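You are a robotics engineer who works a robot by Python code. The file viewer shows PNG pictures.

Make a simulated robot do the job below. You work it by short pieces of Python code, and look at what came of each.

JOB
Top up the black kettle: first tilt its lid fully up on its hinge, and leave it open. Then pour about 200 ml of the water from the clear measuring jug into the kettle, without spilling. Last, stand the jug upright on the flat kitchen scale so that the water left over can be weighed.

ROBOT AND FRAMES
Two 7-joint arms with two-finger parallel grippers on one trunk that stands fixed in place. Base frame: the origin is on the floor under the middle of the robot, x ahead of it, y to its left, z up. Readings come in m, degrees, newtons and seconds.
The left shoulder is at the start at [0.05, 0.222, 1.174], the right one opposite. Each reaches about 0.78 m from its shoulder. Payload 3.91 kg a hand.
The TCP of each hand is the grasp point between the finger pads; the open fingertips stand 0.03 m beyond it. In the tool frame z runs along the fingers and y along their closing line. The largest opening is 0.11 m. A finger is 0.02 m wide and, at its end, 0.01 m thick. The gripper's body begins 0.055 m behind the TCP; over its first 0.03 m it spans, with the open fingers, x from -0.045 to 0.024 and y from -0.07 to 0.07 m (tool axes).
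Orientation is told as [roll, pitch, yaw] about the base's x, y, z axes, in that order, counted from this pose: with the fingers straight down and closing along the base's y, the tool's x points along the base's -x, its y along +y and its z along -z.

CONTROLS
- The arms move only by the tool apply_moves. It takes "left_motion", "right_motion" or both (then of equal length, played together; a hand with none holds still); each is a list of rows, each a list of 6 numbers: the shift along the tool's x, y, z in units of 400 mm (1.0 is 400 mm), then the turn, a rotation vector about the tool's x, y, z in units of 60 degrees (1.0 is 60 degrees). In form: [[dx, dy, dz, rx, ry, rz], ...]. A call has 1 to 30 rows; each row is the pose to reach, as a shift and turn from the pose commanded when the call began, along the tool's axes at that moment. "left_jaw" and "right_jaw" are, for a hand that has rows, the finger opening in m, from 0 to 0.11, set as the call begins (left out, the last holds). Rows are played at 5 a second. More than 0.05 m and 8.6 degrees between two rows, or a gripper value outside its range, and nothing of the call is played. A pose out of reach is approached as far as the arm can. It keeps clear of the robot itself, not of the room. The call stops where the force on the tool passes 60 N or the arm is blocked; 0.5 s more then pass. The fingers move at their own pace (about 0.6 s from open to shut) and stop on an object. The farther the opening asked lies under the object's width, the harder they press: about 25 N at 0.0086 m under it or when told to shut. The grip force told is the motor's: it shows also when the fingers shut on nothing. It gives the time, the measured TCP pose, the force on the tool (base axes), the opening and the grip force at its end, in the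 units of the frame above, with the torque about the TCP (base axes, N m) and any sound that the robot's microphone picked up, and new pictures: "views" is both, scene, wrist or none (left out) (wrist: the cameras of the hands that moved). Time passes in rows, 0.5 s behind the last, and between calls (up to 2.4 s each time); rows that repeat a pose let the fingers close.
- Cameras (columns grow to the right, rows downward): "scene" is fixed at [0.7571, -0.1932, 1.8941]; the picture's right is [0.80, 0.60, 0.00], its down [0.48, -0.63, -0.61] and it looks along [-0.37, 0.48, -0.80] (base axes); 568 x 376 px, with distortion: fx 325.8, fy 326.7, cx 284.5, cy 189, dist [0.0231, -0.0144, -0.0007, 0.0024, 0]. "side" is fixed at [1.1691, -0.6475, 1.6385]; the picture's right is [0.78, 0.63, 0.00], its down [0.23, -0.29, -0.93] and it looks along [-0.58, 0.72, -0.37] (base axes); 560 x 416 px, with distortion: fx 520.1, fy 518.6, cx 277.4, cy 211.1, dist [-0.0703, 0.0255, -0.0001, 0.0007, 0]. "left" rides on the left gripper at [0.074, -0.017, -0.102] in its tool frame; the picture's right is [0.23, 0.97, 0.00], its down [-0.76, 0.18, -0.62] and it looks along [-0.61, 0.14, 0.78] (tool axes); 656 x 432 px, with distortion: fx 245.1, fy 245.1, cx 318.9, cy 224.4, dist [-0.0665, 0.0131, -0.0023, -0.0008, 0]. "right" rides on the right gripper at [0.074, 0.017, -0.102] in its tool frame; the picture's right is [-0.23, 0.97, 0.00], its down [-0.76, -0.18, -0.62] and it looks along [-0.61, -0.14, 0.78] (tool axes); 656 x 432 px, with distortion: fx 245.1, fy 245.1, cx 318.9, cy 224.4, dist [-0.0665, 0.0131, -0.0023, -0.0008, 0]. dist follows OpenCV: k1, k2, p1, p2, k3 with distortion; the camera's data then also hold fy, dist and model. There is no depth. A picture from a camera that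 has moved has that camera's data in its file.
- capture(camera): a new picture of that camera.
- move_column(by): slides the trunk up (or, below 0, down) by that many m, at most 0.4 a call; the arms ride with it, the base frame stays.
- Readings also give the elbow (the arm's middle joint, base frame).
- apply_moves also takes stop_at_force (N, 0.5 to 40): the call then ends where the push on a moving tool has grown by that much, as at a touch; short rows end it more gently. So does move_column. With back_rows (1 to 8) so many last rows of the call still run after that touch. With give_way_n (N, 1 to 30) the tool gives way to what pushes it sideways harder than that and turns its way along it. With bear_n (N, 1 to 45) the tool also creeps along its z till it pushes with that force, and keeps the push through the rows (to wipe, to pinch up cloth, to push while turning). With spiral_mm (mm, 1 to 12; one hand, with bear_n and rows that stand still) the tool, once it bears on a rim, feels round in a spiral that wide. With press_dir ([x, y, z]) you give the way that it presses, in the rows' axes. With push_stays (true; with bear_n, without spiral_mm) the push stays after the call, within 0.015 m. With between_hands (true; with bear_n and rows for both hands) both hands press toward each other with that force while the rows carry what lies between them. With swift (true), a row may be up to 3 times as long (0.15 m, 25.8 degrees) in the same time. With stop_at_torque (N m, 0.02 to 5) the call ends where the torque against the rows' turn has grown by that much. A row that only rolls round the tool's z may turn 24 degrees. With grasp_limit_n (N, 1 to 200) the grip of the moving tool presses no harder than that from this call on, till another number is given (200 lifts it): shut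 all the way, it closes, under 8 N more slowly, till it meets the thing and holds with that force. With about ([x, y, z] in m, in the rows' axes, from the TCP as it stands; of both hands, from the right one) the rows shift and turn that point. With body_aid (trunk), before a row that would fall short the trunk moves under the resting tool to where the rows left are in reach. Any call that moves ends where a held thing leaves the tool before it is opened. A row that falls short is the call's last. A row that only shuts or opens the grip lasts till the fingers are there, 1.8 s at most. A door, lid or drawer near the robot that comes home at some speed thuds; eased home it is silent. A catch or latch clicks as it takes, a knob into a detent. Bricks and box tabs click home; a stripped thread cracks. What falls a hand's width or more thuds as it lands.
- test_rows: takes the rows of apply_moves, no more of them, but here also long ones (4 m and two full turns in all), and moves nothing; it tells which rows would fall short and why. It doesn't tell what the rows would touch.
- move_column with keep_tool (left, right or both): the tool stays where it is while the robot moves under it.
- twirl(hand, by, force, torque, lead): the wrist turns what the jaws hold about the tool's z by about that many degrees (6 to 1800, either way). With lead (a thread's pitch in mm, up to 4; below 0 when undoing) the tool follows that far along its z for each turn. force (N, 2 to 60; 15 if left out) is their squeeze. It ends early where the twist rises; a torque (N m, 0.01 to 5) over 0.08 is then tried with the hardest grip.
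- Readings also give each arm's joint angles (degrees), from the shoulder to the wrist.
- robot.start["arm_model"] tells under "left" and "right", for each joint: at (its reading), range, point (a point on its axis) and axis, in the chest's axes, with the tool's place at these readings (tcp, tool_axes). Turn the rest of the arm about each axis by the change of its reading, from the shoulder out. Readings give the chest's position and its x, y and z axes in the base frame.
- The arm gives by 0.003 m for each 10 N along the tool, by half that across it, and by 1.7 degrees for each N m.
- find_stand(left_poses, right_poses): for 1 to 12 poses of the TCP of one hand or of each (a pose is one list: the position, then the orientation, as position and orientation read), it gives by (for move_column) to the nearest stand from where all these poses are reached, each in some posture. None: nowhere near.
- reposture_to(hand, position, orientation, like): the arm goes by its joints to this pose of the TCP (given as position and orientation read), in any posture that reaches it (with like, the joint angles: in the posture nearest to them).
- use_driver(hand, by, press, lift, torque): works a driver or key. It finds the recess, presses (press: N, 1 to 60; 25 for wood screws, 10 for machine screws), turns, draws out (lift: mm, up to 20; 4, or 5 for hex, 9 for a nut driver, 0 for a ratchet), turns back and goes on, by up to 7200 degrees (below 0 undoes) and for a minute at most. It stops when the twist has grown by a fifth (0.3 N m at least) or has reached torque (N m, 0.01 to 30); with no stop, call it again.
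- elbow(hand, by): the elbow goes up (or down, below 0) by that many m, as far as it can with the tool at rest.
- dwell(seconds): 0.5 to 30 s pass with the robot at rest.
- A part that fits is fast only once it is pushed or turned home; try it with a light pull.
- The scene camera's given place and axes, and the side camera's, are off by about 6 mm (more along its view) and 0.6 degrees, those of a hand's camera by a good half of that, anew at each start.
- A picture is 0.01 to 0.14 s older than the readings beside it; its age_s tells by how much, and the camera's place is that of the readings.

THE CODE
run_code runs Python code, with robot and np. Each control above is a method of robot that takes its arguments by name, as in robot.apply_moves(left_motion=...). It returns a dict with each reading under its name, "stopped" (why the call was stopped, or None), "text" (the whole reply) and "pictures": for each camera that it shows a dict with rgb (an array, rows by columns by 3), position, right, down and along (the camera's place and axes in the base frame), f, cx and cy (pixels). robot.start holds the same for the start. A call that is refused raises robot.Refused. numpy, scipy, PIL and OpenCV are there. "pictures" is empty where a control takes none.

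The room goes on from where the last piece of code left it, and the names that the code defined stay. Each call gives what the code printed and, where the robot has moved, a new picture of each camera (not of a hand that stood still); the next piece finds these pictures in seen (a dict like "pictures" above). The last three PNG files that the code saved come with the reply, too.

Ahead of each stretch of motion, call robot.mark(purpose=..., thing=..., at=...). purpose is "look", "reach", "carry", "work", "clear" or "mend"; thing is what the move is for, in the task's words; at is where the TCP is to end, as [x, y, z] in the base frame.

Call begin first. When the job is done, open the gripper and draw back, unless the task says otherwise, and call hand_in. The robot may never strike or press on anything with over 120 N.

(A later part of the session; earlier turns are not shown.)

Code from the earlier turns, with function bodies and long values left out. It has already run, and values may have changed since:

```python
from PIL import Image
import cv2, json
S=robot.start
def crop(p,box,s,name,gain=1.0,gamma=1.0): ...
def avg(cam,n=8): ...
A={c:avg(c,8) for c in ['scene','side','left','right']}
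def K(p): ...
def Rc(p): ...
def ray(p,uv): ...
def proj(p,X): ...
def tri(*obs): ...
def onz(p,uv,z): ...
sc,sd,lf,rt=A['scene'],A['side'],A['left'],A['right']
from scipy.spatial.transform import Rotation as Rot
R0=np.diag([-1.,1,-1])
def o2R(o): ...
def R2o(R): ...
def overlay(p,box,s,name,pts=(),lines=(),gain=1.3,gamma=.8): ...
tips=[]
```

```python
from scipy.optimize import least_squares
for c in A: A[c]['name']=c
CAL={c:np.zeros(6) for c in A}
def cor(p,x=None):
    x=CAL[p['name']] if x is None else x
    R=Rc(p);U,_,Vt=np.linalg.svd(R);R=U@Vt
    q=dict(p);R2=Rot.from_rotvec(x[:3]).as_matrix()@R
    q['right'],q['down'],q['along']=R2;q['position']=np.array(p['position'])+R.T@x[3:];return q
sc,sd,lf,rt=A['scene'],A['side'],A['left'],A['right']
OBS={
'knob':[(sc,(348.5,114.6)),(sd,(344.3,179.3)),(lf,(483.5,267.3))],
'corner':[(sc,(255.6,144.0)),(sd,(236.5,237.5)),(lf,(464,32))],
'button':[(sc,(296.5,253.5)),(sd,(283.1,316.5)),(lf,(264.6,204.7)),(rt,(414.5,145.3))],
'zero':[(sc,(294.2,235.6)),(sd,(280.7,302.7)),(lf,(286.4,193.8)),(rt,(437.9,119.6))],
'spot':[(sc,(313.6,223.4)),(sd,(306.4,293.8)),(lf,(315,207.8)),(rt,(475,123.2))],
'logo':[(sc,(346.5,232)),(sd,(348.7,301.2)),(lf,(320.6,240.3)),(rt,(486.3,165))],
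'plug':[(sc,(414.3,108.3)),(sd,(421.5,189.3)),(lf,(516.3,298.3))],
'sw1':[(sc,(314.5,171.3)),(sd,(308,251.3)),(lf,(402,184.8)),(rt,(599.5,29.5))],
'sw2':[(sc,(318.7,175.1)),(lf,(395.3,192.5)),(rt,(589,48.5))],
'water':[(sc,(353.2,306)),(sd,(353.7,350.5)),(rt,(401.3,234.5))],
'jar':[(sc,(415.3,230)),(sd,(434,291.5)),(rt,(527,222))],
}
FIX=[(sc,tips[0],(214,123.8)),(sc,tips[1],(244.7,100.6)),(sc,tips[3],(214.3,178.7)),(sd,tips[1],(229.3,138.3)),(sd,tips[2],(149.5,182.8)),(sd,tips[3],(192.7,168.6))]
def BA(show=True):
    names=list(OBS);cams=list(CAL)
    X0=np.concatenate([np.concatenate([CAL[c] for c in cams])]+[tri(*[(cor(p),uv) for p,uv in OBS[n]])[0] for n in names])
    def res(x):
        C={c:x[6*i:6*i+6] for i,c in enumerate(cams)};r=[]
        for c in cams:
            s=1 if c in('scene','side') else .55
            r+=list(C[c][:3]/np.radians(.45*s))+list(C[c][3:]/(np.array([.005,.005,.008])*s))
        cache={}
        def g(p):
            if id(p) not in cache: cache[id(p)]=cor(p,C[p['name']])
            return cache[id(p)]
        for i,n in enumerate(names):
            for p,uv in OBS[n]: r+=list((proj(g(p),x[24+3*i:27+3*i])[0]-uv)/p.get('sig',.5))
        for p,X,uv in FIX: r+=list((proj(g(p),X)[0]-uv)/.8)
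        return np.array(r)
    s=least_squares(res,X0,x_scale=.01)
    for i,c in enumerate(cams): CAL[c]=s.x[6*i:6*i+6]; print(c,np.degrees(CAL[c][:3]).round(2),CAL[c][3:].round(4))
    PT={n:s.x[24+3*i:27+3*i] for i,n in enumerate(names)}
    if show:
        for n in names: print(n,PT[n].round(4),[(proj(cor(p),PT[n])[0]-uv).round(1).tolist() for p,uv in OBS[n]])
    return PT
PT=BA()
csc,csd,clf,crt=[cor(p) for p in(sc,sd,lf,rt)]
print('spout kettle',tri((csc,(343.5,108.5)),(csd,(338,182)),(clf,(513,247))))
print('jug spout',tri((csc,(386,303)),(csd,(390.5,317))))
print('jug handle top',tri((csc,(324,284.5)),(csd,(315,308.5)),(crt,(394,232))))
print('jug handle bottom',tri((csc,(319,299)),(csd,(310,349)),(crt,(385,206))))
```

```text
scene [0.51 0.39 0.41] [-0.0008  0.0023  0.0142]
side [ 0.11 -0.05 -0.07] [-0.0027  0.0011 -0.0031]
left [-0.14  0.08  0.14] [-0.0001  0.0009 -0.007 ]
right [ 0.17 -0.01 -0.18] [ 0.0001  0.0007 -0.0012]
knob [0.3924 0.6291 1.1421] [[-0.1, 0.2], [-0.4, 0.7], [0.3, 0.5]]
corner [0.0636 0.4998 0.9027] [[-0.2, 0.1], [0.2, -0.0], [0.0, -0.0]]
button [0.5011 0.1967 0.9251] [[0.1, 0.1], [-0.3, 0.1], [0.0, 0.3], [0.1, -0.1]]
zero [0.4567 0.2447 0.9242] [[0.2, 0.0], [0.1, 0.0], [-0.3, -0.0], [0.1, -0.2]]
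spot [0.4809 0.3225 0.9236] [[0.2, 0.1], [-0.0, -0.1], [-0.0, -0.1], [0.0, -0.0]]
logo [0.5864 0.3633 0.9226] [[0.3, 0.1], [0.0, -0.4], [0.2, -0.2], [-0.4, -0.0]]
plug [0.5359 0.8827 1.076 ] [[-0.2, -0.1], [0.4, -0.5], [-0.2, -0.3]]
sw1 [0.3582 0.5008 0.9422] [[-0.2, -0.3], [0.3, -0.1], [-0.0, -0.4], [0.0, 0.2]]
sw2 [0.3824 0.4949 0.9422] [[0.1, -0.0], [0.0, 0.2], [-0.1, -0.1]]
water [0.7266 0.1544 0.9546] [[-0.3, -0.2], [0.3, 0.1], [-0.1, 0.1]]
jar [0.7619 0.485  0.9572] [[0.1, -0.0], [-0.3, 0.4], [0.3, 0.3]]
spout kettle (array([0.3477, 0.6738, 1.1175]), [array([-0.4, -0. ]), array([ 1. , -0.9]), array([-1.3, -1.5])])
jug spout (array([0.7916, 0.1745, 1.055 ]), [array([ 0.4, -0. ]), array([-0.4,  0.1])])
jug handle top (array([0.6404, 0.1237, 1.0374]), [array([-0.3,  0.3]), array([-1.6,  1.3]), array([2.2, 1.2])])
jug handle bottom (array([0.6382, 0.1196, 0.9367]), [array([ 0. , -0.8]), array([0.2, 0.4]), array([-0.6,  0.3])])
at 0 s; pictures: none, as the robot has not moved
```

```python
def circ(c,r,n=72):
    a=np.linspace(0,2*np.pi,n+1);return np.array(c)+r*np.c_[np.cos(a),np.sin(a),0*a]
def fitcirc(obs,x0,z=None):
    def res(x):
        r=[]
        for p,uvs in obs:
            U=proj(p,circ([x[0],x[1],x[2] if z is None else z],x[3],720))
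            for uv in uvs:
                d=U-uv;i=np.argmin((d**2).sum(1));t=U[(i+1)%720]-U[(i-1)%720];t/=np.linalg.norm(t);r.append(d[i,0]*t[1]-d[i,1]*t[0])
        return r
    s=least_squares(res,x0,x_scale=.01);return s.x.round(4),np.round(s.fun,1)
px=lambda o,s,L:[(o[0]+x/s-.5,o[1]+y/s-.5) for x,y in L]
rim=fitcirc([(csc,px((320,100),16,[(185,370),(235,480),(330,548),(440,582),(620,560),(700,510),(745,440)])),(csd,px((315,168),16,[(170,378),(270,430),(400,462),(560,472),(700,448),(795,400)])),(clf,px((380,155),6,[(485,545),(530,527),(580,516),(630,514)]))],[.41,.6,1.11,.058])
print(rim)
base=fitcirc([(csc,px((260,95),6,[(347,395),(420,497),(500,522),(580,500),(627,425)])),(csd,px((250,165),5,[(350,474),(400,494),(470,502),(550,490),(595,462)])),(clf,px((380,155),6,[(200,160),(290,110),(390,96),(480,125)]))],[.41,.6,.9,.08])
print(base)
wat=fitcirc([(csc,px((305,255),10,[(313,425),(370,355),(460,328),(570,365),(645,450),(668,550),(645,630),(520,707),(400,665),(325,570)])),(csd,px((285,280),8,[(362,550),(410,480),(530,450),(660,480),(745,580),(690,660),(570,686),(440,655)])),(crt,px((350,180),10,[(322,560),(400,460),(560,403),(680,440),(712,520),(640,640),(480,697),(360,650)]))],[.72,.15,.95,.05])
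print(wat)
print('k handle low',tri((csc,(350,178.5)),(csd,(350.7,253)),(clf,(394,241)),(crt,(602,115))))
print('k handle hi',tri((csc,(355,147)),(csd,(353,207)),(clf,(408.5,271))))
print('hinge',tri((csc,(352.8,135)),(csd,(348.8,195.5))), onz(csc,(352.8,135),1.12))
print('mug',fitcirc([(csc,px((270,160),6,[(63,105),(128,55),(196,105),(130,155)])),(csd,px((255,225),5,[(50,100),(118,70),(186,98),(118,127)])),(clf,px((230,120),6,[(680,350),(790,447),(918,330),(810,236)]))],[.35,.38,.99,.04]))
print('bowl',fitcirc([(csc,px((270,160),6,[(640,160),(750,75),(905,195),(800,283),(700,250)])),(csd,px((255,225),5,[(641,165),(760,114),(913,188),(790,233)]))],[.6,.58,.97,.07]))
for uv in [(284.5,216.5),(346,210.5),(359,255.5),(291,263)]: print(onz(csc,uv,.924))
print('wall',onz(csc,(402,132),.902),onz(csc,(495,320),.902),'edge',onz(csc,(278,370),.902))
print('shelf',tri((csc,(422,0)),(csd,(364,32))))
rc=rim[0]
overlay(csc,(310,100,380,190),10,'a.png',[PT['knob'],rc[:3]],[circ(rc[:3],rc[3]),circ(base[0][:3],base[0][3])],2,.7)
overlay(clf,(380,155,540,315),6,'b.png',[PT['knob'],rc[:3]],[circ(rc[:3],rc[3]),circ(base[0][:3],base[0][3])],1.5,.7)
```

```text
(array([0.4063, 0.6156, 1.118 , 0.0585]), array([ 0.5, -0. , -0.1, -0. , -0.4, -0.4,  0.1,  1. ,  0.4,  0.5,  0.6,
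        0.3,  0.2, -0.9, -0.5, -0.2,  0.2]))
(array([0.4022, 0.6195, 0.9095, 0.0905]), array([-0.1, -1.1,  0.1,  0.1,  0.7,  0.2,  0.4,  0.2, -0.2, -0.6,  0.3,
        0.3,  0. , -0.2]))
(array([0.7262, 0.1542, 0.9564, 0.0506]), array([ 0.1,  0.2,  0.3,  0. , -0.1,  0. ,  0.2,  0.5, -0.3, -0.7,  0.1,
        0. ,  0. , -0.3, -0.4, -0.2,  0.1,  0.3,  0.4, -0.4, -0.1,  0.2,
       -0.1,  0.1,  0.4, -0.4]))
k handle low (array([0.4928, 0.5289, 0.9757]), [array([ 0.7, -0.5]), array([ 1.5, -2.7]), array([-1.3, -2.4]), array([-4.2, -0. ])])
k handle hi (array([0.478 , 0.5367, 1.1034]), [array([-0.6,  2.8]), array([-1.4,  0.2]), array([4.2, 3.3])])
hinge (array([0.4448, 0.5756, 1.1199]), [array([-0.2,  0. ]), array([ 0.2, -0.1])]) [0.4453 0.5761 1.12  ]
mug (array([0.3344, 0.3869, 1.0019, 0.0386]), array([ 0. , -0.5, -0.1, -0.3,  0.3, -0.4, -0.3,  0. ,  0.1,  0.2,  0.5,
       -0.3]))
bowl (array([0.6445, 0.5895, 0.9731, 0.0744]), array([-0.4, -0. ,  0.3,  0.2, -0.4,  0.5, -0.2, -0.2, -0.1]))
[0.3853 0.2835 0.924 ]
[0.5399 0.4343 0.924 ]
[0.661  0.3136 0.924 ]
[0.5059 0.1609 0.924 ]
wall [0.5146 0.9383 0.902 ] [1.0643 0.3883 0.902 ] edge [ 0.654  -0.0924  0.902 ]
shelf (array([0.5429, 0.4719, 1.5893]), [array([-10.8,   5.7]), array([ 7.4, -4.7])])
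at 0 s; pictures: a.png, b.png
```

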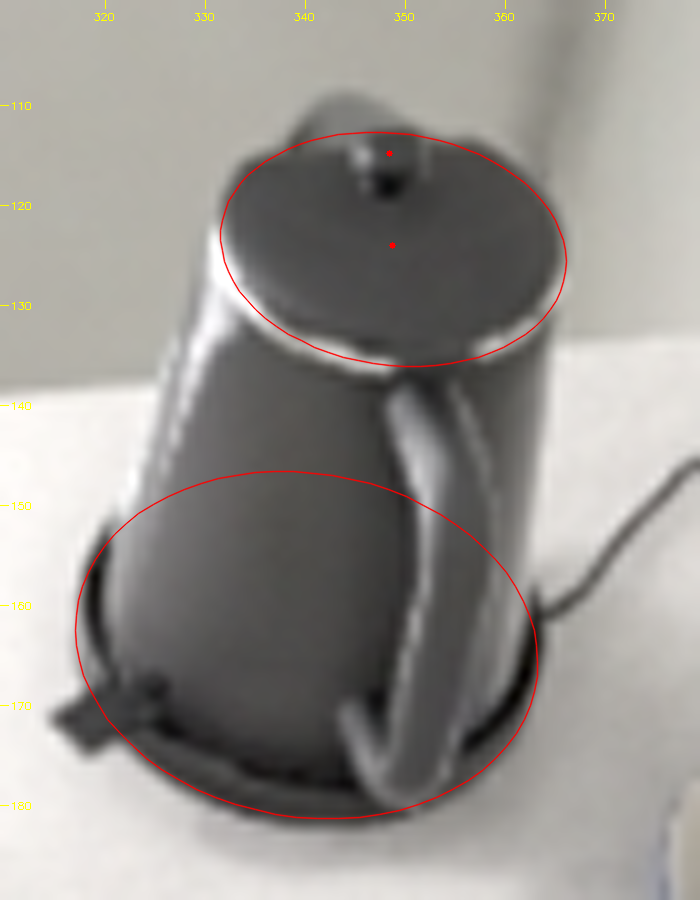

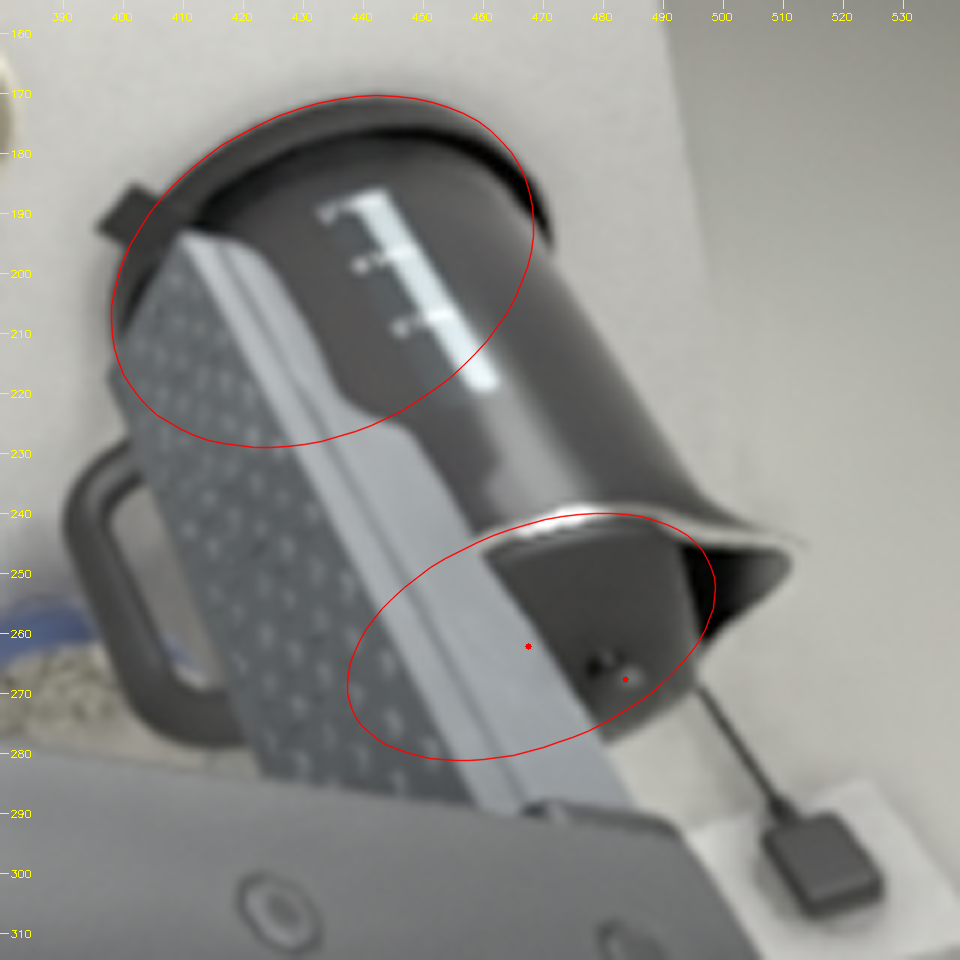

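```python
AM=S['arm_model']
def fk(q,h='left',cz=1.1741,all=False):
    m=AM[h];R=np.eye(3);t=np.zeros(3);pts=[];axs=[]
    for i in range(7):
        a=np.array(m['axis'][i]);a=a/np.linalg.norm(a);p=np.array(m['point'][i])
        pts.append(R@p+t+[0,0,cz]);axs.append(R@a)
        Ri=cv2.Rodrigues(a*np.radians(q[i]-m['at'][i]))[0]
        t=t+R@(p-Ri@p);R=R@Ri
    T=R@np.array(m['tcp'])+t+[0,0,cz];RR=R@np.array(m['tool_axes']).T
    return (T,RR,np.array(pts),np.array(axs)) if all else (T,RR)
def ik(T,R,q0,h='left',cz=1.1741,it=60):
    lo,hi=np.array(AM[h]['range']).T;q=np.array(q0,float)
    for k in range(it):
        t,r,pts,axs=fk(q,h,cz,True)
        e=np.r_[T-t,.3*Rot.from_matrix(R@r.T).as_rotvec()]
        J=np.r_[np.cross(axs,t-pts).T,.3*axs.T]
        Ji=J.T@np.linalg.inv(J@J.T+1e-4*np.eye(6))
        m=np.minimum(q-lo,hi-q);g=np.sign((lo+hi)/2-q)*np.exp(-m/15)*.3*(k<it-10)
        dq=Ji@e+(np.eye(7)-Ji@J)@g
        dq*=min(1,.4/max(1e-9,abs(dq).max()))
        q=np.clip(q+np.degrees(dq),lo,hi)
    return q,np.linalg.norm(e),np.minimum(q-lo,hi-q).min()
def hv(h): return np.array([np.cos(np.radians(h)),np.sin(np.radians(h)),0])
Z=np.array([0,0,1.])
def HP(head,pitch,up=True):
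    # fingers along heading, pitched down; camera on top if up
    z=hv(head)*np.cos(np.radians(pitch))-Z*np.sin(np.radians(pitch))
    y=hv(head-90) if up else hv(head+90)
    return np.c_[np.cross(y,z),y,z]
q0=np.array(S['left_joint angles'])
KC=np.array([.406,.616,1.118]);HG=np.array([.445,.577,1.121]);KN=PT['knob'].copy()
def rot(ax,a): return Rot.from_rotvec(np.array(ax)*np.radians(a)).as_matrix()
np.set_printoptions(suppress=True,linewidth=150)
for up in (False,True):
    q=q0
    print('lid up',up)
    for phi,pit in[(0,55),(30,75),(60,95),(90,115),(110,130)]:
        k=HG+rot(hv(45),phi)@(KN-HG);R=HP(-45,pit,up);T=k-R[:,2]*.022
        q,e,m=ik(T,R,q);print(phi,pit,T.round(3),q.round(),round(e,4),round(m),fk(q,all=True)[2][3].round(2))
JC=np.array([.7262,.1542,.902]);JH=20
for up in (False,True):
  for p0 in (30,45,60):
    R=HP(JH,p0,up);T=JC-hv(JH)*.093+Z*.11
    qg,e,m=ik(T,R,q0);print('grasp',up,p0,qg.round(),round(e,4),round(m),fk(qg,all=True)[2][3].round(2))
    lip=R.T@(JC+hv(JH)*.069+Z*.15-T)
    for hd in (-45,-20,0,20):
        q=qg;o=[]
        for th in (0,40,75):
            R2=HP(hd,p0+th,up);L=KC-hv(hd)*(.02+(75-th)*.0008)+Z*(.03+(75-th)*.0008)
            q,e,m=ik(L-R2@lip,R2,q);o.append((q.round().astype(int).tolist(),round(e,3),round(m)))
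        print('   ',hd,o)
```

```text
lid up False
0 55 [0.384 0.638 1.16 ] [ -56.  104.   80.   34.  -69.  106. -172.] 0.454 0 [0.13 0.51 1.22]
30 75 [0.403 0.619 1.197] [ -49.  116.   72.   33.  -82.  111. -172.] 0.4321 0 [0.16 0.48 1.26]
60 95 [0.433 0.589 1.218] [ -50.  130.   58.   28.  -84.  113. -172.] 0.4261 0 [0.21 0.44 1.3 ]
90 115 [0.466 0.555 1.215] [ -59.  145.   47.   19.  -85.  115. -172.] 0.437 0 [0.27 0.38 1.29]
110 130 [0.487 0.535 1.2  ] [ -66.  147.   36.   13.  -87.  115. -172.] 0.4746 0 [0.29 0.37 1.26]
lid up True
0 55 [0.384 0.638 1.16 ] [-29. 114.   8.  33. -24.  97. -89.] 0.0 18 [0.13 0.49 1.27]
30 75 [0.403 0.619 1.197] [-33. 126.   9.  32. -35. 100. -83.] 0.0 15 [0.17 0.46 1.31]
60 95 [0.433 0.589 1.218] [-44. 137.  16.  26. -48. 105. -78.] 0.0 10 [0.22 0.42 1.32]
90 115 [0.466 0.555 1.215] [-61. 147.  23.  10. -63. 113. -81.] 0.0303 0 [0.28 0.38 1.28]
110 130 [0.487 0.535 1.2  ] [-66. 147.  25.  10. -74. 115. -79.] 0.0924 0 [0.29 0.38 1.26]
grasp False 30 [ -66.  147.   56.   90. -139.   71.  -66.] 0.1952 0 [0.29 0.37 1.27]
    -45 [([-8, 92, 37, 8, -45, 115, -172], np.float64(0.558), 0), ([-21, 113, 22, 25, -57, 108, -172], np.float64(0.584), 0), ([-35, 131, 29, 18, -80, 114, -172], np.float64(0.513), 0)]
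    -20 [([-35, 71, 107, 53, -87, 115, -172], np.float64(0.371), 0), ([11, 104, 33, 37, -91, 115, -172], np.float64(0.382), 0), ([-29, 129, 29, 23, -78, 115, -172], np.float64(0.446), 0)]
    0 [([-28, 50, 106, 100, -88, 108, -172], np.float64(0.197), 0), ([-27, 89, 100, 71, -104, 115, -172], np.float64(0.234), 0), ([-35, 132, 35, 13, -78, 115, -172], np.float64(0.332), 0)]
    20 [([-43, 37, 109, 133, -92, 90, -172], np.float64(0.032), 0), ([-50, 85, 117, 98, -94, 115, -164], np.float64(0.142), 0), ([-29, 133, 21, 25, -61, 115, -172], np.float64(0.178), 0)]
grasp False 45 [ -66.  147.   59.   83. -119.   65.  -82.] 0.1784 0 [0.29 0.37 1.27]
    -45 [([-29, 102, 22, 5, -32, 115, -172], np.float64(0.582), 0), ([-30, 120, 23, 13, -64, 111, -172], np.float64(0.543), 0), ([-44, 136, 22, 11, -84, 111, -172], np.float64(0.576), 0)]
    -20 [([-52, 74, 114, 53, -90, 115, -172], np.float64(0.377), 0), ([1, 110, 27, 36, -90, 115, -172], np.float64(0.397), 0), ([-32, 132, 20, 26, -79, 115, -172], np.float64(0.474), 0)]
    0 [([-43, 55, 109, 98, -88, 111, -172], np.float64(0.182), 0), ([42, 112, -11, 71, -78, 115, -172], np.float64(0.175), 0), ([-34, 134, 18, 25, -68, 115, -172], np.float64(0.37), 0)]
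    20 [([-49, 48, 111, 128, -91, 103, -172], np.float64(0.0), 0), ([41, 97, 15, 87, -87, 115, -164], np.float64(0.167), 0), ([-30, 134, 14, 28, -57, 115, -172], np.float64(0.275), 0)]
grasp False 60 [-66. 147.  61.  73. -97.  64. -99.] 0.1837 0 [0.29 0.37 1.27]
    -45 [([-36, 107, 23, 6, -40, 110, -172], np.float64(0.582), 0), ([-36, 123, 24, 7, -76, 109, -172], np.float64(0.605), 0), ([-44, 138, 13, 19, -89, 108, -172], np.float64(0.554), 0)]
    -20 [([-64, 80, 123, 49, -98, 115, -172], np.float64(0.396), 0), ([-7, 115, 21, 35, -89, 115, -172], np.float64(0.41), 0), ([-43, 137, 13, 18, -80, 115, -172], np.float64(0.426), 0)]
    0 [([-57, 60, 114, 95, -89, 115, -172], np.float64(0.171), 0), ([20, 117, -5, 64, -75, 115, -172], np.float64(0.205), 0), ([-56, 140, 15, 2, -65, 115, -172], np.float64(0.378), 0)]
    20 [([-57, 57, 114, 121, -88, 115, -167], np.float64(0.0), 0), ([24, 126, -14, 81, -58, 115, -172], np.float64(0.03), 0), ([-51, 139, 12, 2, -48, 115, -172], np.float64(0.277), 0)]
grasp True 30 [ -65.  147.   31.   99. -135.   73. -172.] 0.4663 0 [0.29 0.38 1.27]
    -45 [([55, 89, -37, 8, -164, -115, -172], np.float64(0.526), 0), ([-26, 108, -5, 4, -157, -115, -172], np.float64(0.575), 0), ([-29, 142, -56, 27, -164, -106, -172], np.float64(0.588), 0)]
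    -20 [([27, 106, -56, 16, -164, -115, -172], np.float64(0.502), 0), ([-18, 124, -50, 12, -164, -115, -172], np.float64(0.475), 0), ([-41, 139, -69, 10, -162, -114, -172], np.float64(0.477), 0)]
    0 [([68, 129, -57, 57, -164, -115, -172], np.float64(0.476), 0), ([7, 140, -44, 50, -164, -112, -172], np.float64(0.374), 0), ([-41, 139, -66, 7, -159, -115, -172], np.float64(0.368), 0)]
    20 [([46, 147, -64, 122, -164, -43, -172], np.float64(0.482), 0), ([14, 147, -47, 79, -164, -90, -172], np.float64(0.332), 0), ([-39, 143, -52, 14, -164, -115, -172], np.float64(0.236), 0)]
grasp True 45 [ -60.  147.   30.   93. -115.   53. -172.] 0.5372 0 [0.28 0.38 1.29]
    -45 [([75, 90, -46, 9, -164, -115, -172], np.float64(0.574), 0), ([121, 50, 43, 29, -74, -115, 51], np.float64(0.049), 0), ([128, 40, 42, 2, -103, -111, 71], np.float64(0.02), 0)]
    -20 [([10, 112, -53, 19, -164, -115, -172], np.float64(0.508), 0), ([-66, 103, -43, 2, -144, -115, -172], np.float64(0.59), 0), ([-48, 140, -77, 11, -164, -113, -172], np.float64(0.506), 0)]
    0 [([49, 131, -53, 57, -164, -115, -172], np.float64(0.458), 0), ([-66, 110, -17, 2, -138, -115, -172], np.float64(0.458), 0), ([-44, 136, -60, 3, -164, -115, -172], np.float64(0.39), 0)]
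    20 [([38, 147, -61, 110, -164, -59, -172], np.float64(0.442), 0), ([3, 147, -45, 69, -164, -104, -172], np.float64(0.3), 0), ([-36, 147, -59, 25, -164, -113, -172], np.float64(0.297), 0)]
grasp True 60 [ -66.  147.   49.   78.  -95.   56. -172.] 0.648 0 [0.29 0.37 1.27]
    -45 [([-15, 107, 3, 17, -45, 104, -113], np.float64(0.084), 11), ([-41, 125, 6, 2, -57, 107, -114], np.float64(0.041), 0), ([-51, 141, 1, 8, -74, 107, -104], np.float64(0.001), 6)]
    -20 [([-58, 78, 118, 56, -101, 115, -64], np.float64(0.047), 0), ([-3, 131, -25, 44, -52, 106, -71], np.float64(0.0), 9), ([-41, 144, -18, 25, -60, 115, -80], np.float64(0.055), 0)]
    0 [([-59, 60, 114, 95, -88, 115, -25], np.float64(0.001), 0), ([12, 136, -29, 67, -51, 106, -38], np.float64(0.0), 9), ([-55, 141, -26, 2, -45, 115, -75], np.float64(0.092), 0)]
    20 [([-56, 57, 113, 121, -88, 115, 13], np.float64(0.0), 0), ([19, 137, -24, 81, -47, 108, -4], np.float64(0.0), 7), ([-53, 142, -23, 2, -38, 115, -53], np.float64(0.171), 0)]
at 0 s; pictures: none, as the robot has not moved
```

```python
import time
rng=np.random.default_rng(0)
def seeds(): 
    return [[q1,q2,q3,60,q5,q6,q7] for (q1,q2,q3) in[(60,30,-30),(20,90,-10),(110,40,-80),(0,125,0)] for (q5,q6) in[(-50,80),(100,-80)] for q7 in(-90,90)]
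def best(T,R,h='left',cz=1.1741):
    o=[ik(T,R,s,h,cz,it=35) for s in seeds()]
    o.sort(key=lambda a:(round(a[1],2),-a[2]));return o
t=time.time()
for p0 in (15,30,45):
    R=HP(JH,p0,True);T=JC-hv(JH)*.093+Z*.11
    for up in(True,False):
        o=best(T,HP(JH,p0,up));print('grasp',p0,up,[(a[0].round().astype(int).tolist(),round(a[2])) for a in o[:4] if a[1]<.002])
    lip=R.T@(JC+hv(JH)*.069+Z*.15-T)
    for hd in (-45,-20,0,20,45):
        th=73;R2=HP(hd,p0+th,True);L=KC-hv(hd)*.02+Z*.03
        q,e,m=best(L-R2@lip,R2,cz=1.24)[0];print('   ',hd,q.round(),round(e,3),round(m))
print(time.time()-t)
```

```text
grasp 15 True [([85, 19, -105, 84, 10, -82, -75], 33), ([71, 21, -85, 84, -2, -83, -88], 32), ([72, 21, -86, 84, -2, -83, -88], 32), ([101, 12, -129, 84, -154, 76, 122], 10)]
grasp 15 False [([60, 18, -69, 84, -13, -81, 80], 34), ([84, 20, -104, 84, 10, -82, 104], 33), ([71, 21, -84, 84, -3, -83, 91], 32), ([71, 21, -85, 84, -3, -83, 92], 32)]
    -45 [ 140.   63. -118.   24.  -96.  115.  -90.] 0.011 0
    -20 [ -9. 128. -12.  46. -46. 100. -60.] 0.0 15
    0 [  3. 129. -16.  62. -49.  97. -31.] 0.0 18
    20 [  8. 129. -13.  72. -52.  97.  -2.] 0.0 18
    45 [  5. 129.  -6.  77. -53.  97.  31.] 0.0 18
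grasp 30 True [([90, 20, -104, 83, 30, -77, -82], 38), ([78, 21, -86, 83, 19, -82, -93], 33), ([99, 17, -117, 83, -142, 72, 106], 22), ([97, 18, -114, 83, -143, 73, 104], 21)]
grasp 30 False [([90, 20, -103, 83, 30, -77, 97], 38), ([78, 21, -85, 83, 19, -82, 86], 33), ([76, 21, -82, 83, 17, -83, 85], 32), ([48, 4, -37, 83, -17, -83, 51], 27)]
    -45 [ -47.  132.   -1.    8.  -46.  108. -102.] 0.0 6
    -20 [-21. 133. -12.  41. -49. 105. -63.] 0.0 10
    0 [-14. 134. -15.  52. -46. 106. -37.] 0.0 9
    20 [-11. 135. -13.  58. -42. 107. -11.] 0.0 8
    45 [-11. 134.  -7.  61. -38. 107.  21.] 0.0 8
grasp 45 True [([94, 19, -101, 76, 50, -74, -94], 41), ([98, 18, -108, 76, -125, 70, 89], 39), ([95, 19, -103, 76, -128, 73, 87], 36), ([94, 19, -101, 76, -130, 74, 86], 34)]
grasp 45 False [([93, 19, -101, 76, 50, -74, 86], 41), ([98, 18, -109, 76, -125, 70, -91], 38), ([87, 20, -90, 76, 43, -79, 82], 36), ([94, 19, -101, 76, -130, 74, -93], 34)]
    -45 [-36. 134.  -2.  31. -64. 101. -90.] 0.0 13
    -20 [-32. 137. -13.  36. -52. 109. -66.] 0.0 6
    0 [-31. 140. -20.  40. -40. 114. -47.] 0.0 1
    20 [-31. 142. -24.  42. -28. 115. -26.] 0.02 0
    45 [-30. 140. -18.  43. -19. 115.   7.] 0.037 0
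2.4999277591705322
at 0 s; pictures: none, as the robot has not moved
```

```python
from scipy.spatial.transform import Slerp
CMD=[np.array(S['left_position']),o2R(S['left_orientation'])]
def rows(poses,base=None):
    T0,Rb=base or CMD
    return [list(map(float,np.r_[Rb.T@(T-T0)/.4,np.degrees(Rot.from_matrix(Rb.T@R).as_rotvec())/60])) for T,R in poses]
def lidpose(phi,pit,lean=8,off=.022,back=0):
    k=HG+rot(hv(45),phi)@(KN-HG);R=rot(hv(45),pit-90)@rot(hv(-45),lean)@HP(-45,90,True)
    return k-R[:,2]*(off+back),R
print(lidpose(0,90)[1][:,2])
print('room wall',onz(csc,(250,196),0),onz(csc,(200,201),0))
for lean in(0,10):
    ps=[lidpose(0,90,lean,back=.07),lidpose(0,90,lean)]+[lidpose(f,90+f*.35,lean) for f in(20,40,60,80,100,110)]+[lidpose(110,128,lean,back=.05)]
    print(lean,robot.test_rows(left_motion=rows(ps))['text'])
r=robot.capture(camera='left');print(r.keys(),r['text'])
```

```text
[ 0.09841024  0.09841024 -0.99026807]
room wall [-0.2672  0.7236  0.    ] [-0.5164  0.4763 -0.    ]
0 left hand would fall short: row 7, 8, 9 (row 7: joint 2, 6 at its end (1 is at the shoulder); short by 0.023 m and 6.0 degrees; no clear posture reaches the last pose from here; it does with the tool turned by [17.0, -17.0, -18.0] degrees about the base axes; with body_aid the robot looks for a place from which the rows are in reach)
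10 left hand would fall short: row 9 (row 9: joint 2, 6 at its end (1 is at the shoulder); short by 0.017 m and 0.0 degrees; another posture of the arm reaches the last pose; with body_aid the robot looks for a place from which the rows are in reach)
dict_keys(['stopped', 'text', 'taken', 'pictures']) taken
at 0 s; pictures: scene, side
```

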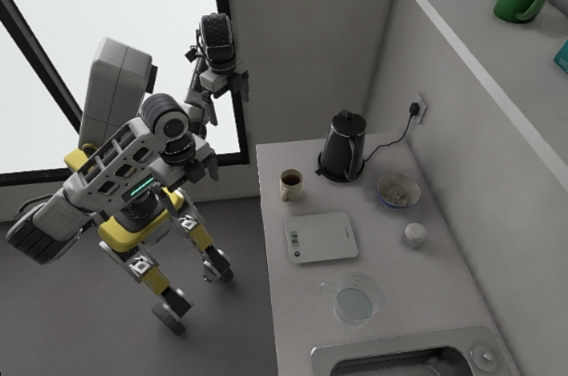

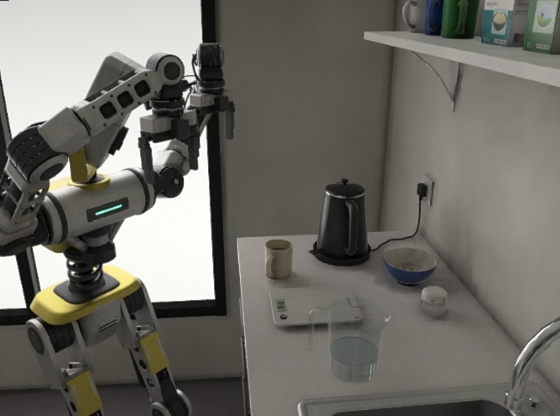

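```python
from scipy.interpolate import CubicSpline,PchipInterpolator
from scipy.spatial.transform import RotationSpline
def path(keys,v=.04,w=7.,ease=(True,True),start=None,ramp=3):
    keys=[tuple(start or CMD)]+list(keys)
    Ts=np.array([k[0] for k in keys]);Rs=Rot.from_matrix([k[1] for k in keys])
    d=np.maximum(np.linalg.norm(np.diff(Ts,axis=0),axis=1)/v,np.degrees((Rs[1:]*Rs[:-1].inv()).magnitude())/w)+1e-6
    u=np.r_[0,np.cumsum(d)];fp=PchipInterpolator(u,Ts);fr=Slerp(u,Rs)
    uu=np.linspace(0,u[-1],400);TT=fp(uu);RR=fr(uu)
    s=np.r_[0,np.cumsum(np.maximum(np.linalg.norm(np.diff(TT,axis=0),axis=1)/v,np.degrees((RR[1:]*RR[:-1].inv()).magnitude())/w))]
    n=1
    while True:
        i=np.arange(n);sp=np.ones(n)
        if ease[0]: sp=np.minimum(sp,(i+1)/(ramp+1))
        if ease[1]: sp=np.minimum(sp,(n-i)/(ramp+1))
        if sp.sum()>=s[-1]: break
        n+=1
    ui=np.clip(np.interp(np.cumsum(sp)/sp.sum()*s[-1],s,uu),0,u[-1])
    return [(fp(a),fr(a).as_matrix()) for a in ui]
LOG=[]
def show(r):
    print('t',r['time'],'stop',r['stopped'],'|',*[f"{k[5:]}={r[k]}" for k in r if k.startswith('left_')],'chest',r.get('chest position'))
def meas(r): return [np.array(r['left_position']),o2R(r['left_orientation'])]
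def go(ps,**kw):
    r=robot.apply_moves(left_motion=rows(ps),**kw);LOG.append(r);show(r)
    CMD[:]=meas(r) if r['stopped'] else list(ps[-1])
    m=meas(r);print('  err',(m[0]-ps[-1][0]).round(4),np.degrees(Rot.from_matrix(m[1]@ps[-1][1].T).as_rotvec()).round(2))
    return r
o,d=ray(csd,(398,31));n=np.array([1,1,0]);sh=o+d*(1.453-o@n)/(d@n);print('shelf',sh,onz(csd,(364,32),sh[2]))
tg=lidpose(0,90,10,back=.06)
ps=path([tg],v=.045,w=8);print(len(ps),robot.test_rows(left_motion=rows(ps))['text'])
robot.mark(purpose='reach',thing='kettle lid knob',at=lidpose(0,90,10)[0].tolist())
r=go(ps,left_jaw=.05);print(r['text'])
```

```text
shelf [0.24666587 1.20633413 1.54733079] [0.1957 1.0437 1.5473]
20 every row is in reach
t 4.5 stop None | position=[0.3796, 0.6188, 1.2234] orientation=[-10.0, 0.0, 135.1] ft_force=[-0.4, 0.1, 0.1] wrist_torque=[-0.01, -0.03, -0.01] opening=0.0497 finger_force=0.0 joint angles=[-13.7, 130.1, -2.2, 54.5, -50.9, 89.0, -73.1] elbow=[0.1157, 0.4481, 1.3549] chest [-0.0004, 0.0008, 1.174]
  err [-0.0028 -0.0002  0.0006] [0.  0.  0.1]
time: 4.5
left_position: [0.3796, 0.6188, 1.2234]
left_orientation: [-10.0, 0.0, 135.1]
left_ft_force: [-0.4, 0.1, 0.1]
left_wrist_torque: [-0.01, -0.03, -0.01]
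left_opening: 0.0497
left_finger_force: 0.0
left_joint angles: [-13.7, 130.1, -2.2, 54.5, -50.9, 89.0, -73.1]
left_elbow: [0.1157, 0.4481, 1.3549]
right_position: [0.3402, 0.0205, 1.3308]
right_orientation: [0.0, 0.0, -0.1]
right_ft_force: [-0.4, 0.2, 0.0]
right_wrist_torque: [0.0, 0.01, 0.0]
right_opening: 0.1099
right_finger_force: 0.1
right_joint angles: [134.9, 3.6, -81.5, 65.7, -50.0, 115.2, -105.1]
right_elbow: [0.2588, -0.2206, 1.3856]
left joints allow a turn about the tool's z of: [100.0, -260.0]
trunk travel left (down, up): [-0.416, 0.067]
chest position: [-0.0004, 0.0008, 1.174]
chest axes: [[1.0, 0.0, 0.0], [0.0, 1.0, -0.0001], [0.0, 0.0001, 1.0]]
at 4 s; pictures: scene, left, side
```

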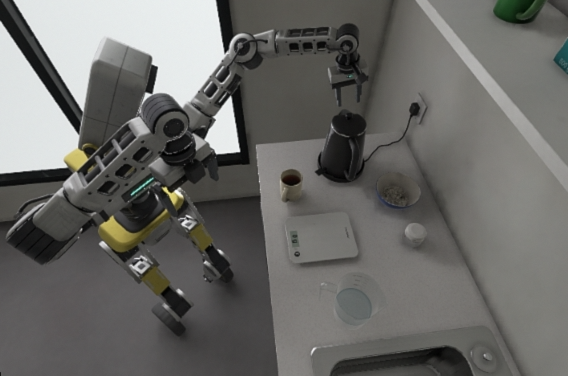

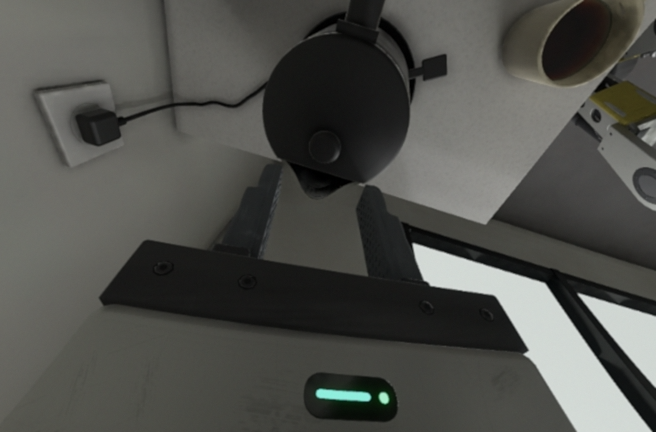

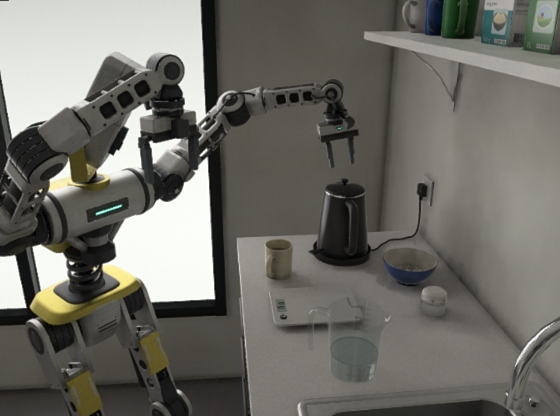

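```python
def snap(c,n=4):
    p=avg(c,n);p['name']=c;return p
l1,sc1,sd1=snap('left'),snap('scene'),snap('side')
print(l1['position'],meas(r)[0]+meas(r)[1]@[.074,-.017,-.102],CMD[0]+CMD[1]@[.074,-.017,-.102])
def tipsof(m,op): return [m[0]+m[1]@[0,s*(op/2+.004),.03] for s in(-1,1)]
m=meas(r)
overlay(cor(l1),(250,0,460,210),5,'a.png',[KN,HG,PT['sw1'],PT['sw2']]+[m[0]+m[1]@[sx*.01,s*.025,.03] for s in(-1,1) for sx in(-1,1)],[circ(KC,.0585)],2.5,.7)
overlay(cor(sd1),(310,130,380,205),12,'b.png',tipsof(m,.05)+[KN],[],2,.7)
overlay(cor(sc1),(315,75,385,145),12,'c.png',tipsof(m,.05)+[KN],[],2,.7)
print(proj(cor(l1),[PT['corner'],PT['plug']]))
```

```text
[0.4327 0.5683 1.3264] [0.43133218 0.56587814 1.32680241] [0.4340056  0.56602793 1.32621697]
[[479.87779963 225.6337179 ]
 [103.21298907 130.5980853 ]]
at 4 s; pictures: a.png, b.png, c.png
```

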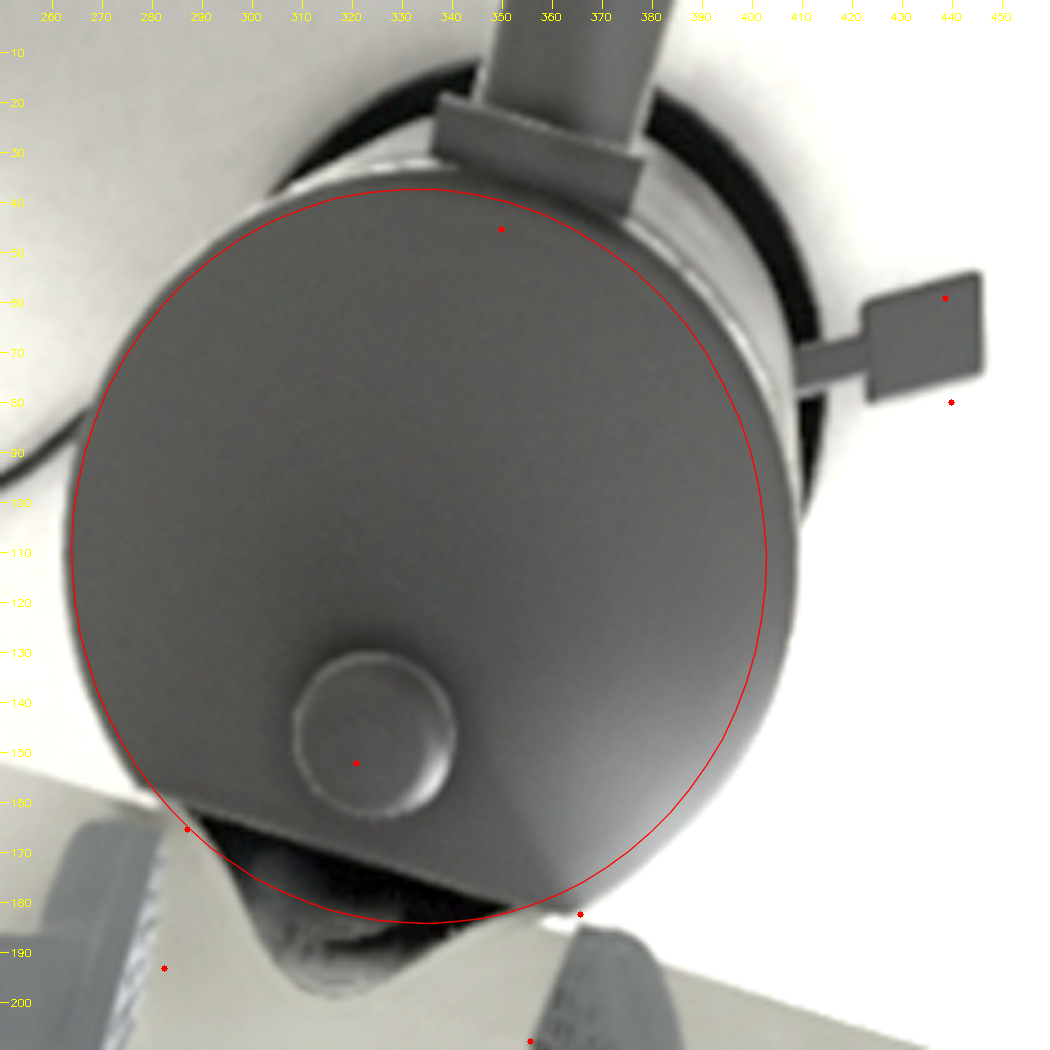

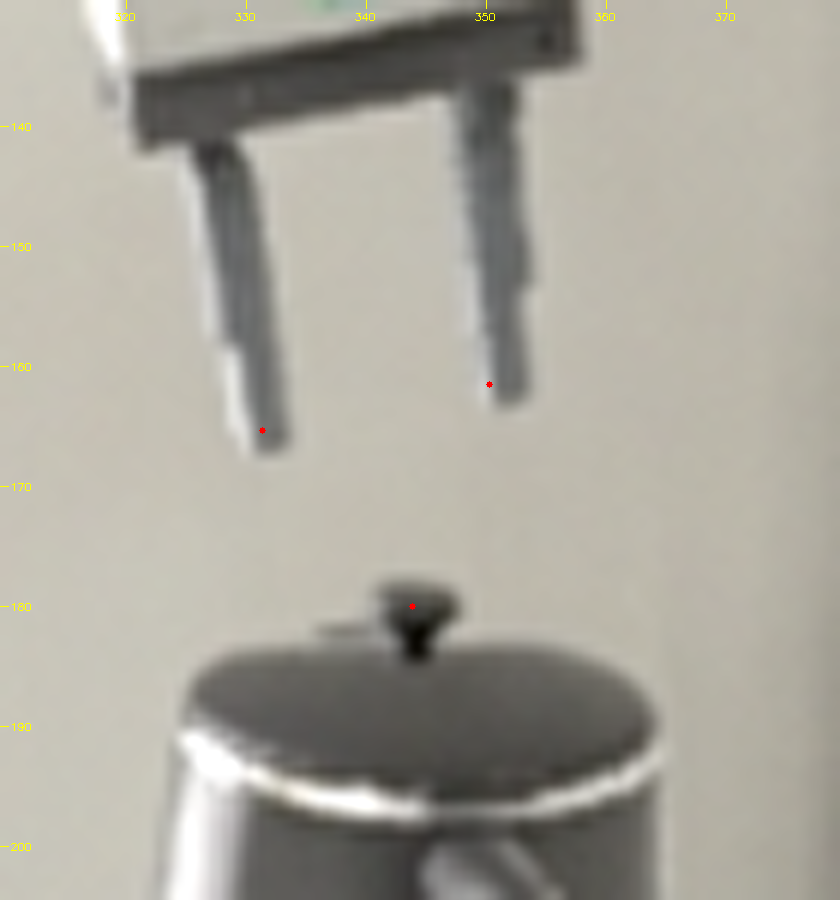

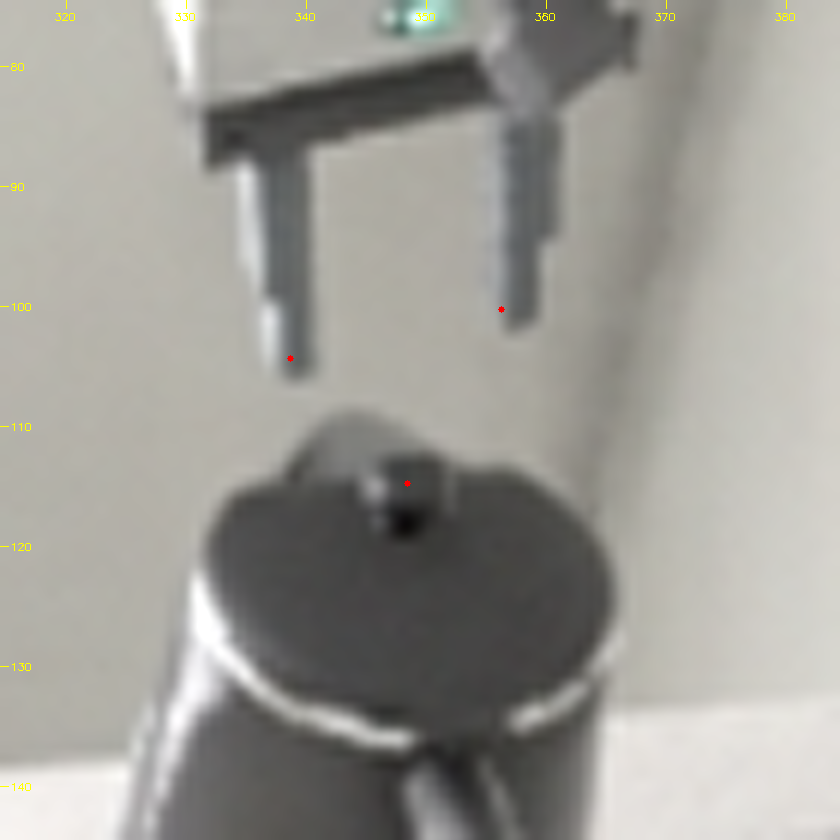

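```python
Rt0=o2R(S['left_orientation']);RCT=Rt0.T@Rc(lf).T;PCT=Rt0.T@(lf['position']-np.array(S['left_position']));print(PCT)
def tcp_of(p):
    R=Rc(p).T@RCT.T;U,_,V=np.linalg.svd(R);R=U@V
    return [p['position']-R@np.array([.074,-.017,-.102]),R]
m=tcp_of(l1);print(m[0],R2o(m[1]),CMD[0])
l1['sig']=.9
OBS['knob'].append((l1,(324.4,146.3)));OBS['sw1'].append((l1,(446.3,74.2)));OBS['sw2'].append((l1,(445.8,53.3)));OBS['corner'].append((l1,(485.5,223)));OBS['plug'].append((l1,(98,127)))
OBS['plug'].pop()
tp=tipsof(m,.052)
FIX+=[(sd1,tp[1],(331.2,166.6)),(sd1,tp[0],(351.3,162.6)),(sc1,tp[1],(338.8,104.9)),(sc1,tp[0],(357.4,100.7)),(l1,m[0]+m[1]@[.01,0,.03],(324,174))]
PT=BA()
csc,csd,clf,crt,cl1=[cor(p) for p in(sc,sd,lf,rt,l1)]
print('knob circle',fitcirc([(cl1,px((250,0),5,[(292,735),(372,650),(457,735),(377,818),(315,675),(433,792)]))],[.39,.63,1.14,.01],z=PT['knob'][2]))
for z in(1.118,1.122,1.126):
    print(z,'lid',fitcirc([(cl1,px((250,0),5,[(63,550),(110,350),(270,208),(400,170),(700,290),(797,540),(740,780),(600,900),(135,780)]))],[.4,.61,1.12,.06],z=z)[0],'hinge',onz(cl1,(336.3,24),z),onz(cl1,(377,37),z),'chord',onz(cl1,(278,157.5),z),onz(cl1,(365,182),z))
print(tri((csc,(352.8,135)),(csd,(348.8,195.5)),(cl1,(356.7,30.5))))
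print(tri((cl1,(365,182)),(clf,(489,243.5))),tri((cl1,(278,157.5)),(clf,(496.5,267))))
```

```text
[ 0.07467144 -0.016608   -0.10177117]
[0.38102758 0.62174512 1.22323712] [-10.1468047   -0.18286427 134.98599836] [0.38236586 0.61904    1.22281456]
scene [0.55 0.41 0.36] [-0.0005  0.002   0.0129]
side [-0.03 -0.09 -0.07] [-0.0036  0.003  -0.0015]
left [0.22 0.27 0.04] [-0.0011  0.     -0.0056]
right [ 0.25  0.03 -0.29] [-0.0003  0.0023 -0.0009]
knob [0.3951 0.6253 1.1441] [[0.0, 0.6], [-0.4, 1.1], [0.3, 0.8], [0.2, 0.5]]
corner [0.0694 0.4948 0.9094] [[-0.1, 0.2], [0.2, -0.2], [-0.1, -0.1], [-0.2, 0.2]]
button [0.5025 0.1949 0.9286] [[0.1, 0.1], [-0.3, 0.1], [0.0, 0.2], [0.1, -0.1]]
zero [0.4583 0.2427 0.9278] [[0.2, 0.0], [0.1, -0.0], [-0.3, -0.1], [0.1, -0.2]]
spot [0.4826 0.32   0.9275] [[0.2, 0.1], [-0.1, -0.1], [-0.0, -0.1], [-0.0, 0.0]]
logo [0.5877 0.3604 0.9266] [[0.3, 0.1], [-0.0, -0.4], [0.3, -0.3], [-0.4, 0.1]]
plug [0.5381 0.8762 1.0799] [[-0.2, 0.1], [0.3, -0.3], [-0.1, -0.2]]
sw1 [0.3605 0.4964 0.9471] [[-0.3, -0.2], [0.0, -0.2], [-0.1, -0.3], [0.0, 0.3], [-0.3, 0.2]]
sw2 [0.3842 0.4901 0.9477] [[-0.2, -0.1], [-0.2, 0.2], [-0.0, -0.2], [-0.4, -0.4]]
water [0.7272 0.1524 0.9577] [[-0.3, -0.2], [0.3, 0.1], [-0.2, 0.1]]
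jar [0.7626 0.4815 0.9609] [[0.0, -0.0], [-0.3, 0.4], [0.3, 0.3]]
knob circle (array([0.3953, 0.6256, 1.14  , 0.0131]), array([-0.1,  0.3,  0. ,  0.4, -0.2, -0.4]))
1.118 lid [0.404  0.617  1.12   0.0617] hinge [0.4605 0.5813 1.118 ] [0.4392 0.5607 1.118 ] chord [0.4019 0.6782 1.118 ] [0.3424 0.6167 1.118 ]
1.122 lid [0.4046 0.6161 1.12   0.0606] hinge [0.46  0.581 1.122] [0.4391 0.5608 1.122 ] chord [0.4025 0.6761 1.122 ] [0.3442 0.6157 1.122 ]
1.126 lid [0.4051 0.6151 1.12   0.0594] hinge [0.4596 0.5808 1.126 ] [0.4391 0.5609 1.126 ] chord [0.4031 0.674  1.126 ] [0.3459 0.6148 1.126 ]
(array([0.4482, 0.5705, 1.1243]), [array([-0. ,  0.2]), array([ 0.4, -0.2]), array([1.2, 1.5])])
(array([0.3484, 0.6128, 1.1288]), [array([ 0.8, -1.8]), array([ 1.1, -0. ])]) (array([0.4033, 0.6739, 1.1254]), [array([ 0.2, -0.5]), array([0.3, 0. ])])
at 4 s; pictures: none, as the robot has not moved
```

```python
KN=np.array([.3953,.6256,1.1428]);HG=np.array([.4493,.5708,1.124]);KC=np.array([.405,.6152,1.121])
tg=lidpose(0,90,10,off=.023)
r=go(path([tg],v=.012,ramp=2),left_jaw=.042,stop_at_force=4)
l2=snap('left');m=tcp_of(l2);print(m[0],tg[0],m[1].T@(KN-m[0]))
overlay(cor(l2),(220,40,450,270),4,'a.png',[KN,HG]+[m[0]+m[1]@[sx*.01,s*.021,.03] for s in(-1,1) for sx in(-1,1)],[circ(KN+Z*.002,.013)],2.5,.7)
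overlay(cor(snap('side')),(310,140,380,205),12,'b.png',[KN],[],2,.7)
```

```text
t 7.4 stop None | position=[0.3906, 0.6249, 1.165] orientation=[-10.0, 0.0, 135.1] ft_force=[0.9, 0.7, -0.3] wrist_torque=[-0.04, -0.05, -0.02] opening=0.0416 finger_force=0.0 joint angles=[-15.0, 126.2, -3.9, 60.6, -53.0, 81.2, -70.1] elbow=[0.1148, 0.4634, 1.3378] chest [-0.0005, 0.0007, 1.174]
  err [-0.0019  0.0021 -0.0005] [0.  0.  0.1]
[0.39211291 0.62517053 1.16560432] [0.39247588 0.62277588 1.16545058] [0.0020137  0.00146128 0.02289517]
at 7 s; pictures: scene, left, side, a.png, b.png
```

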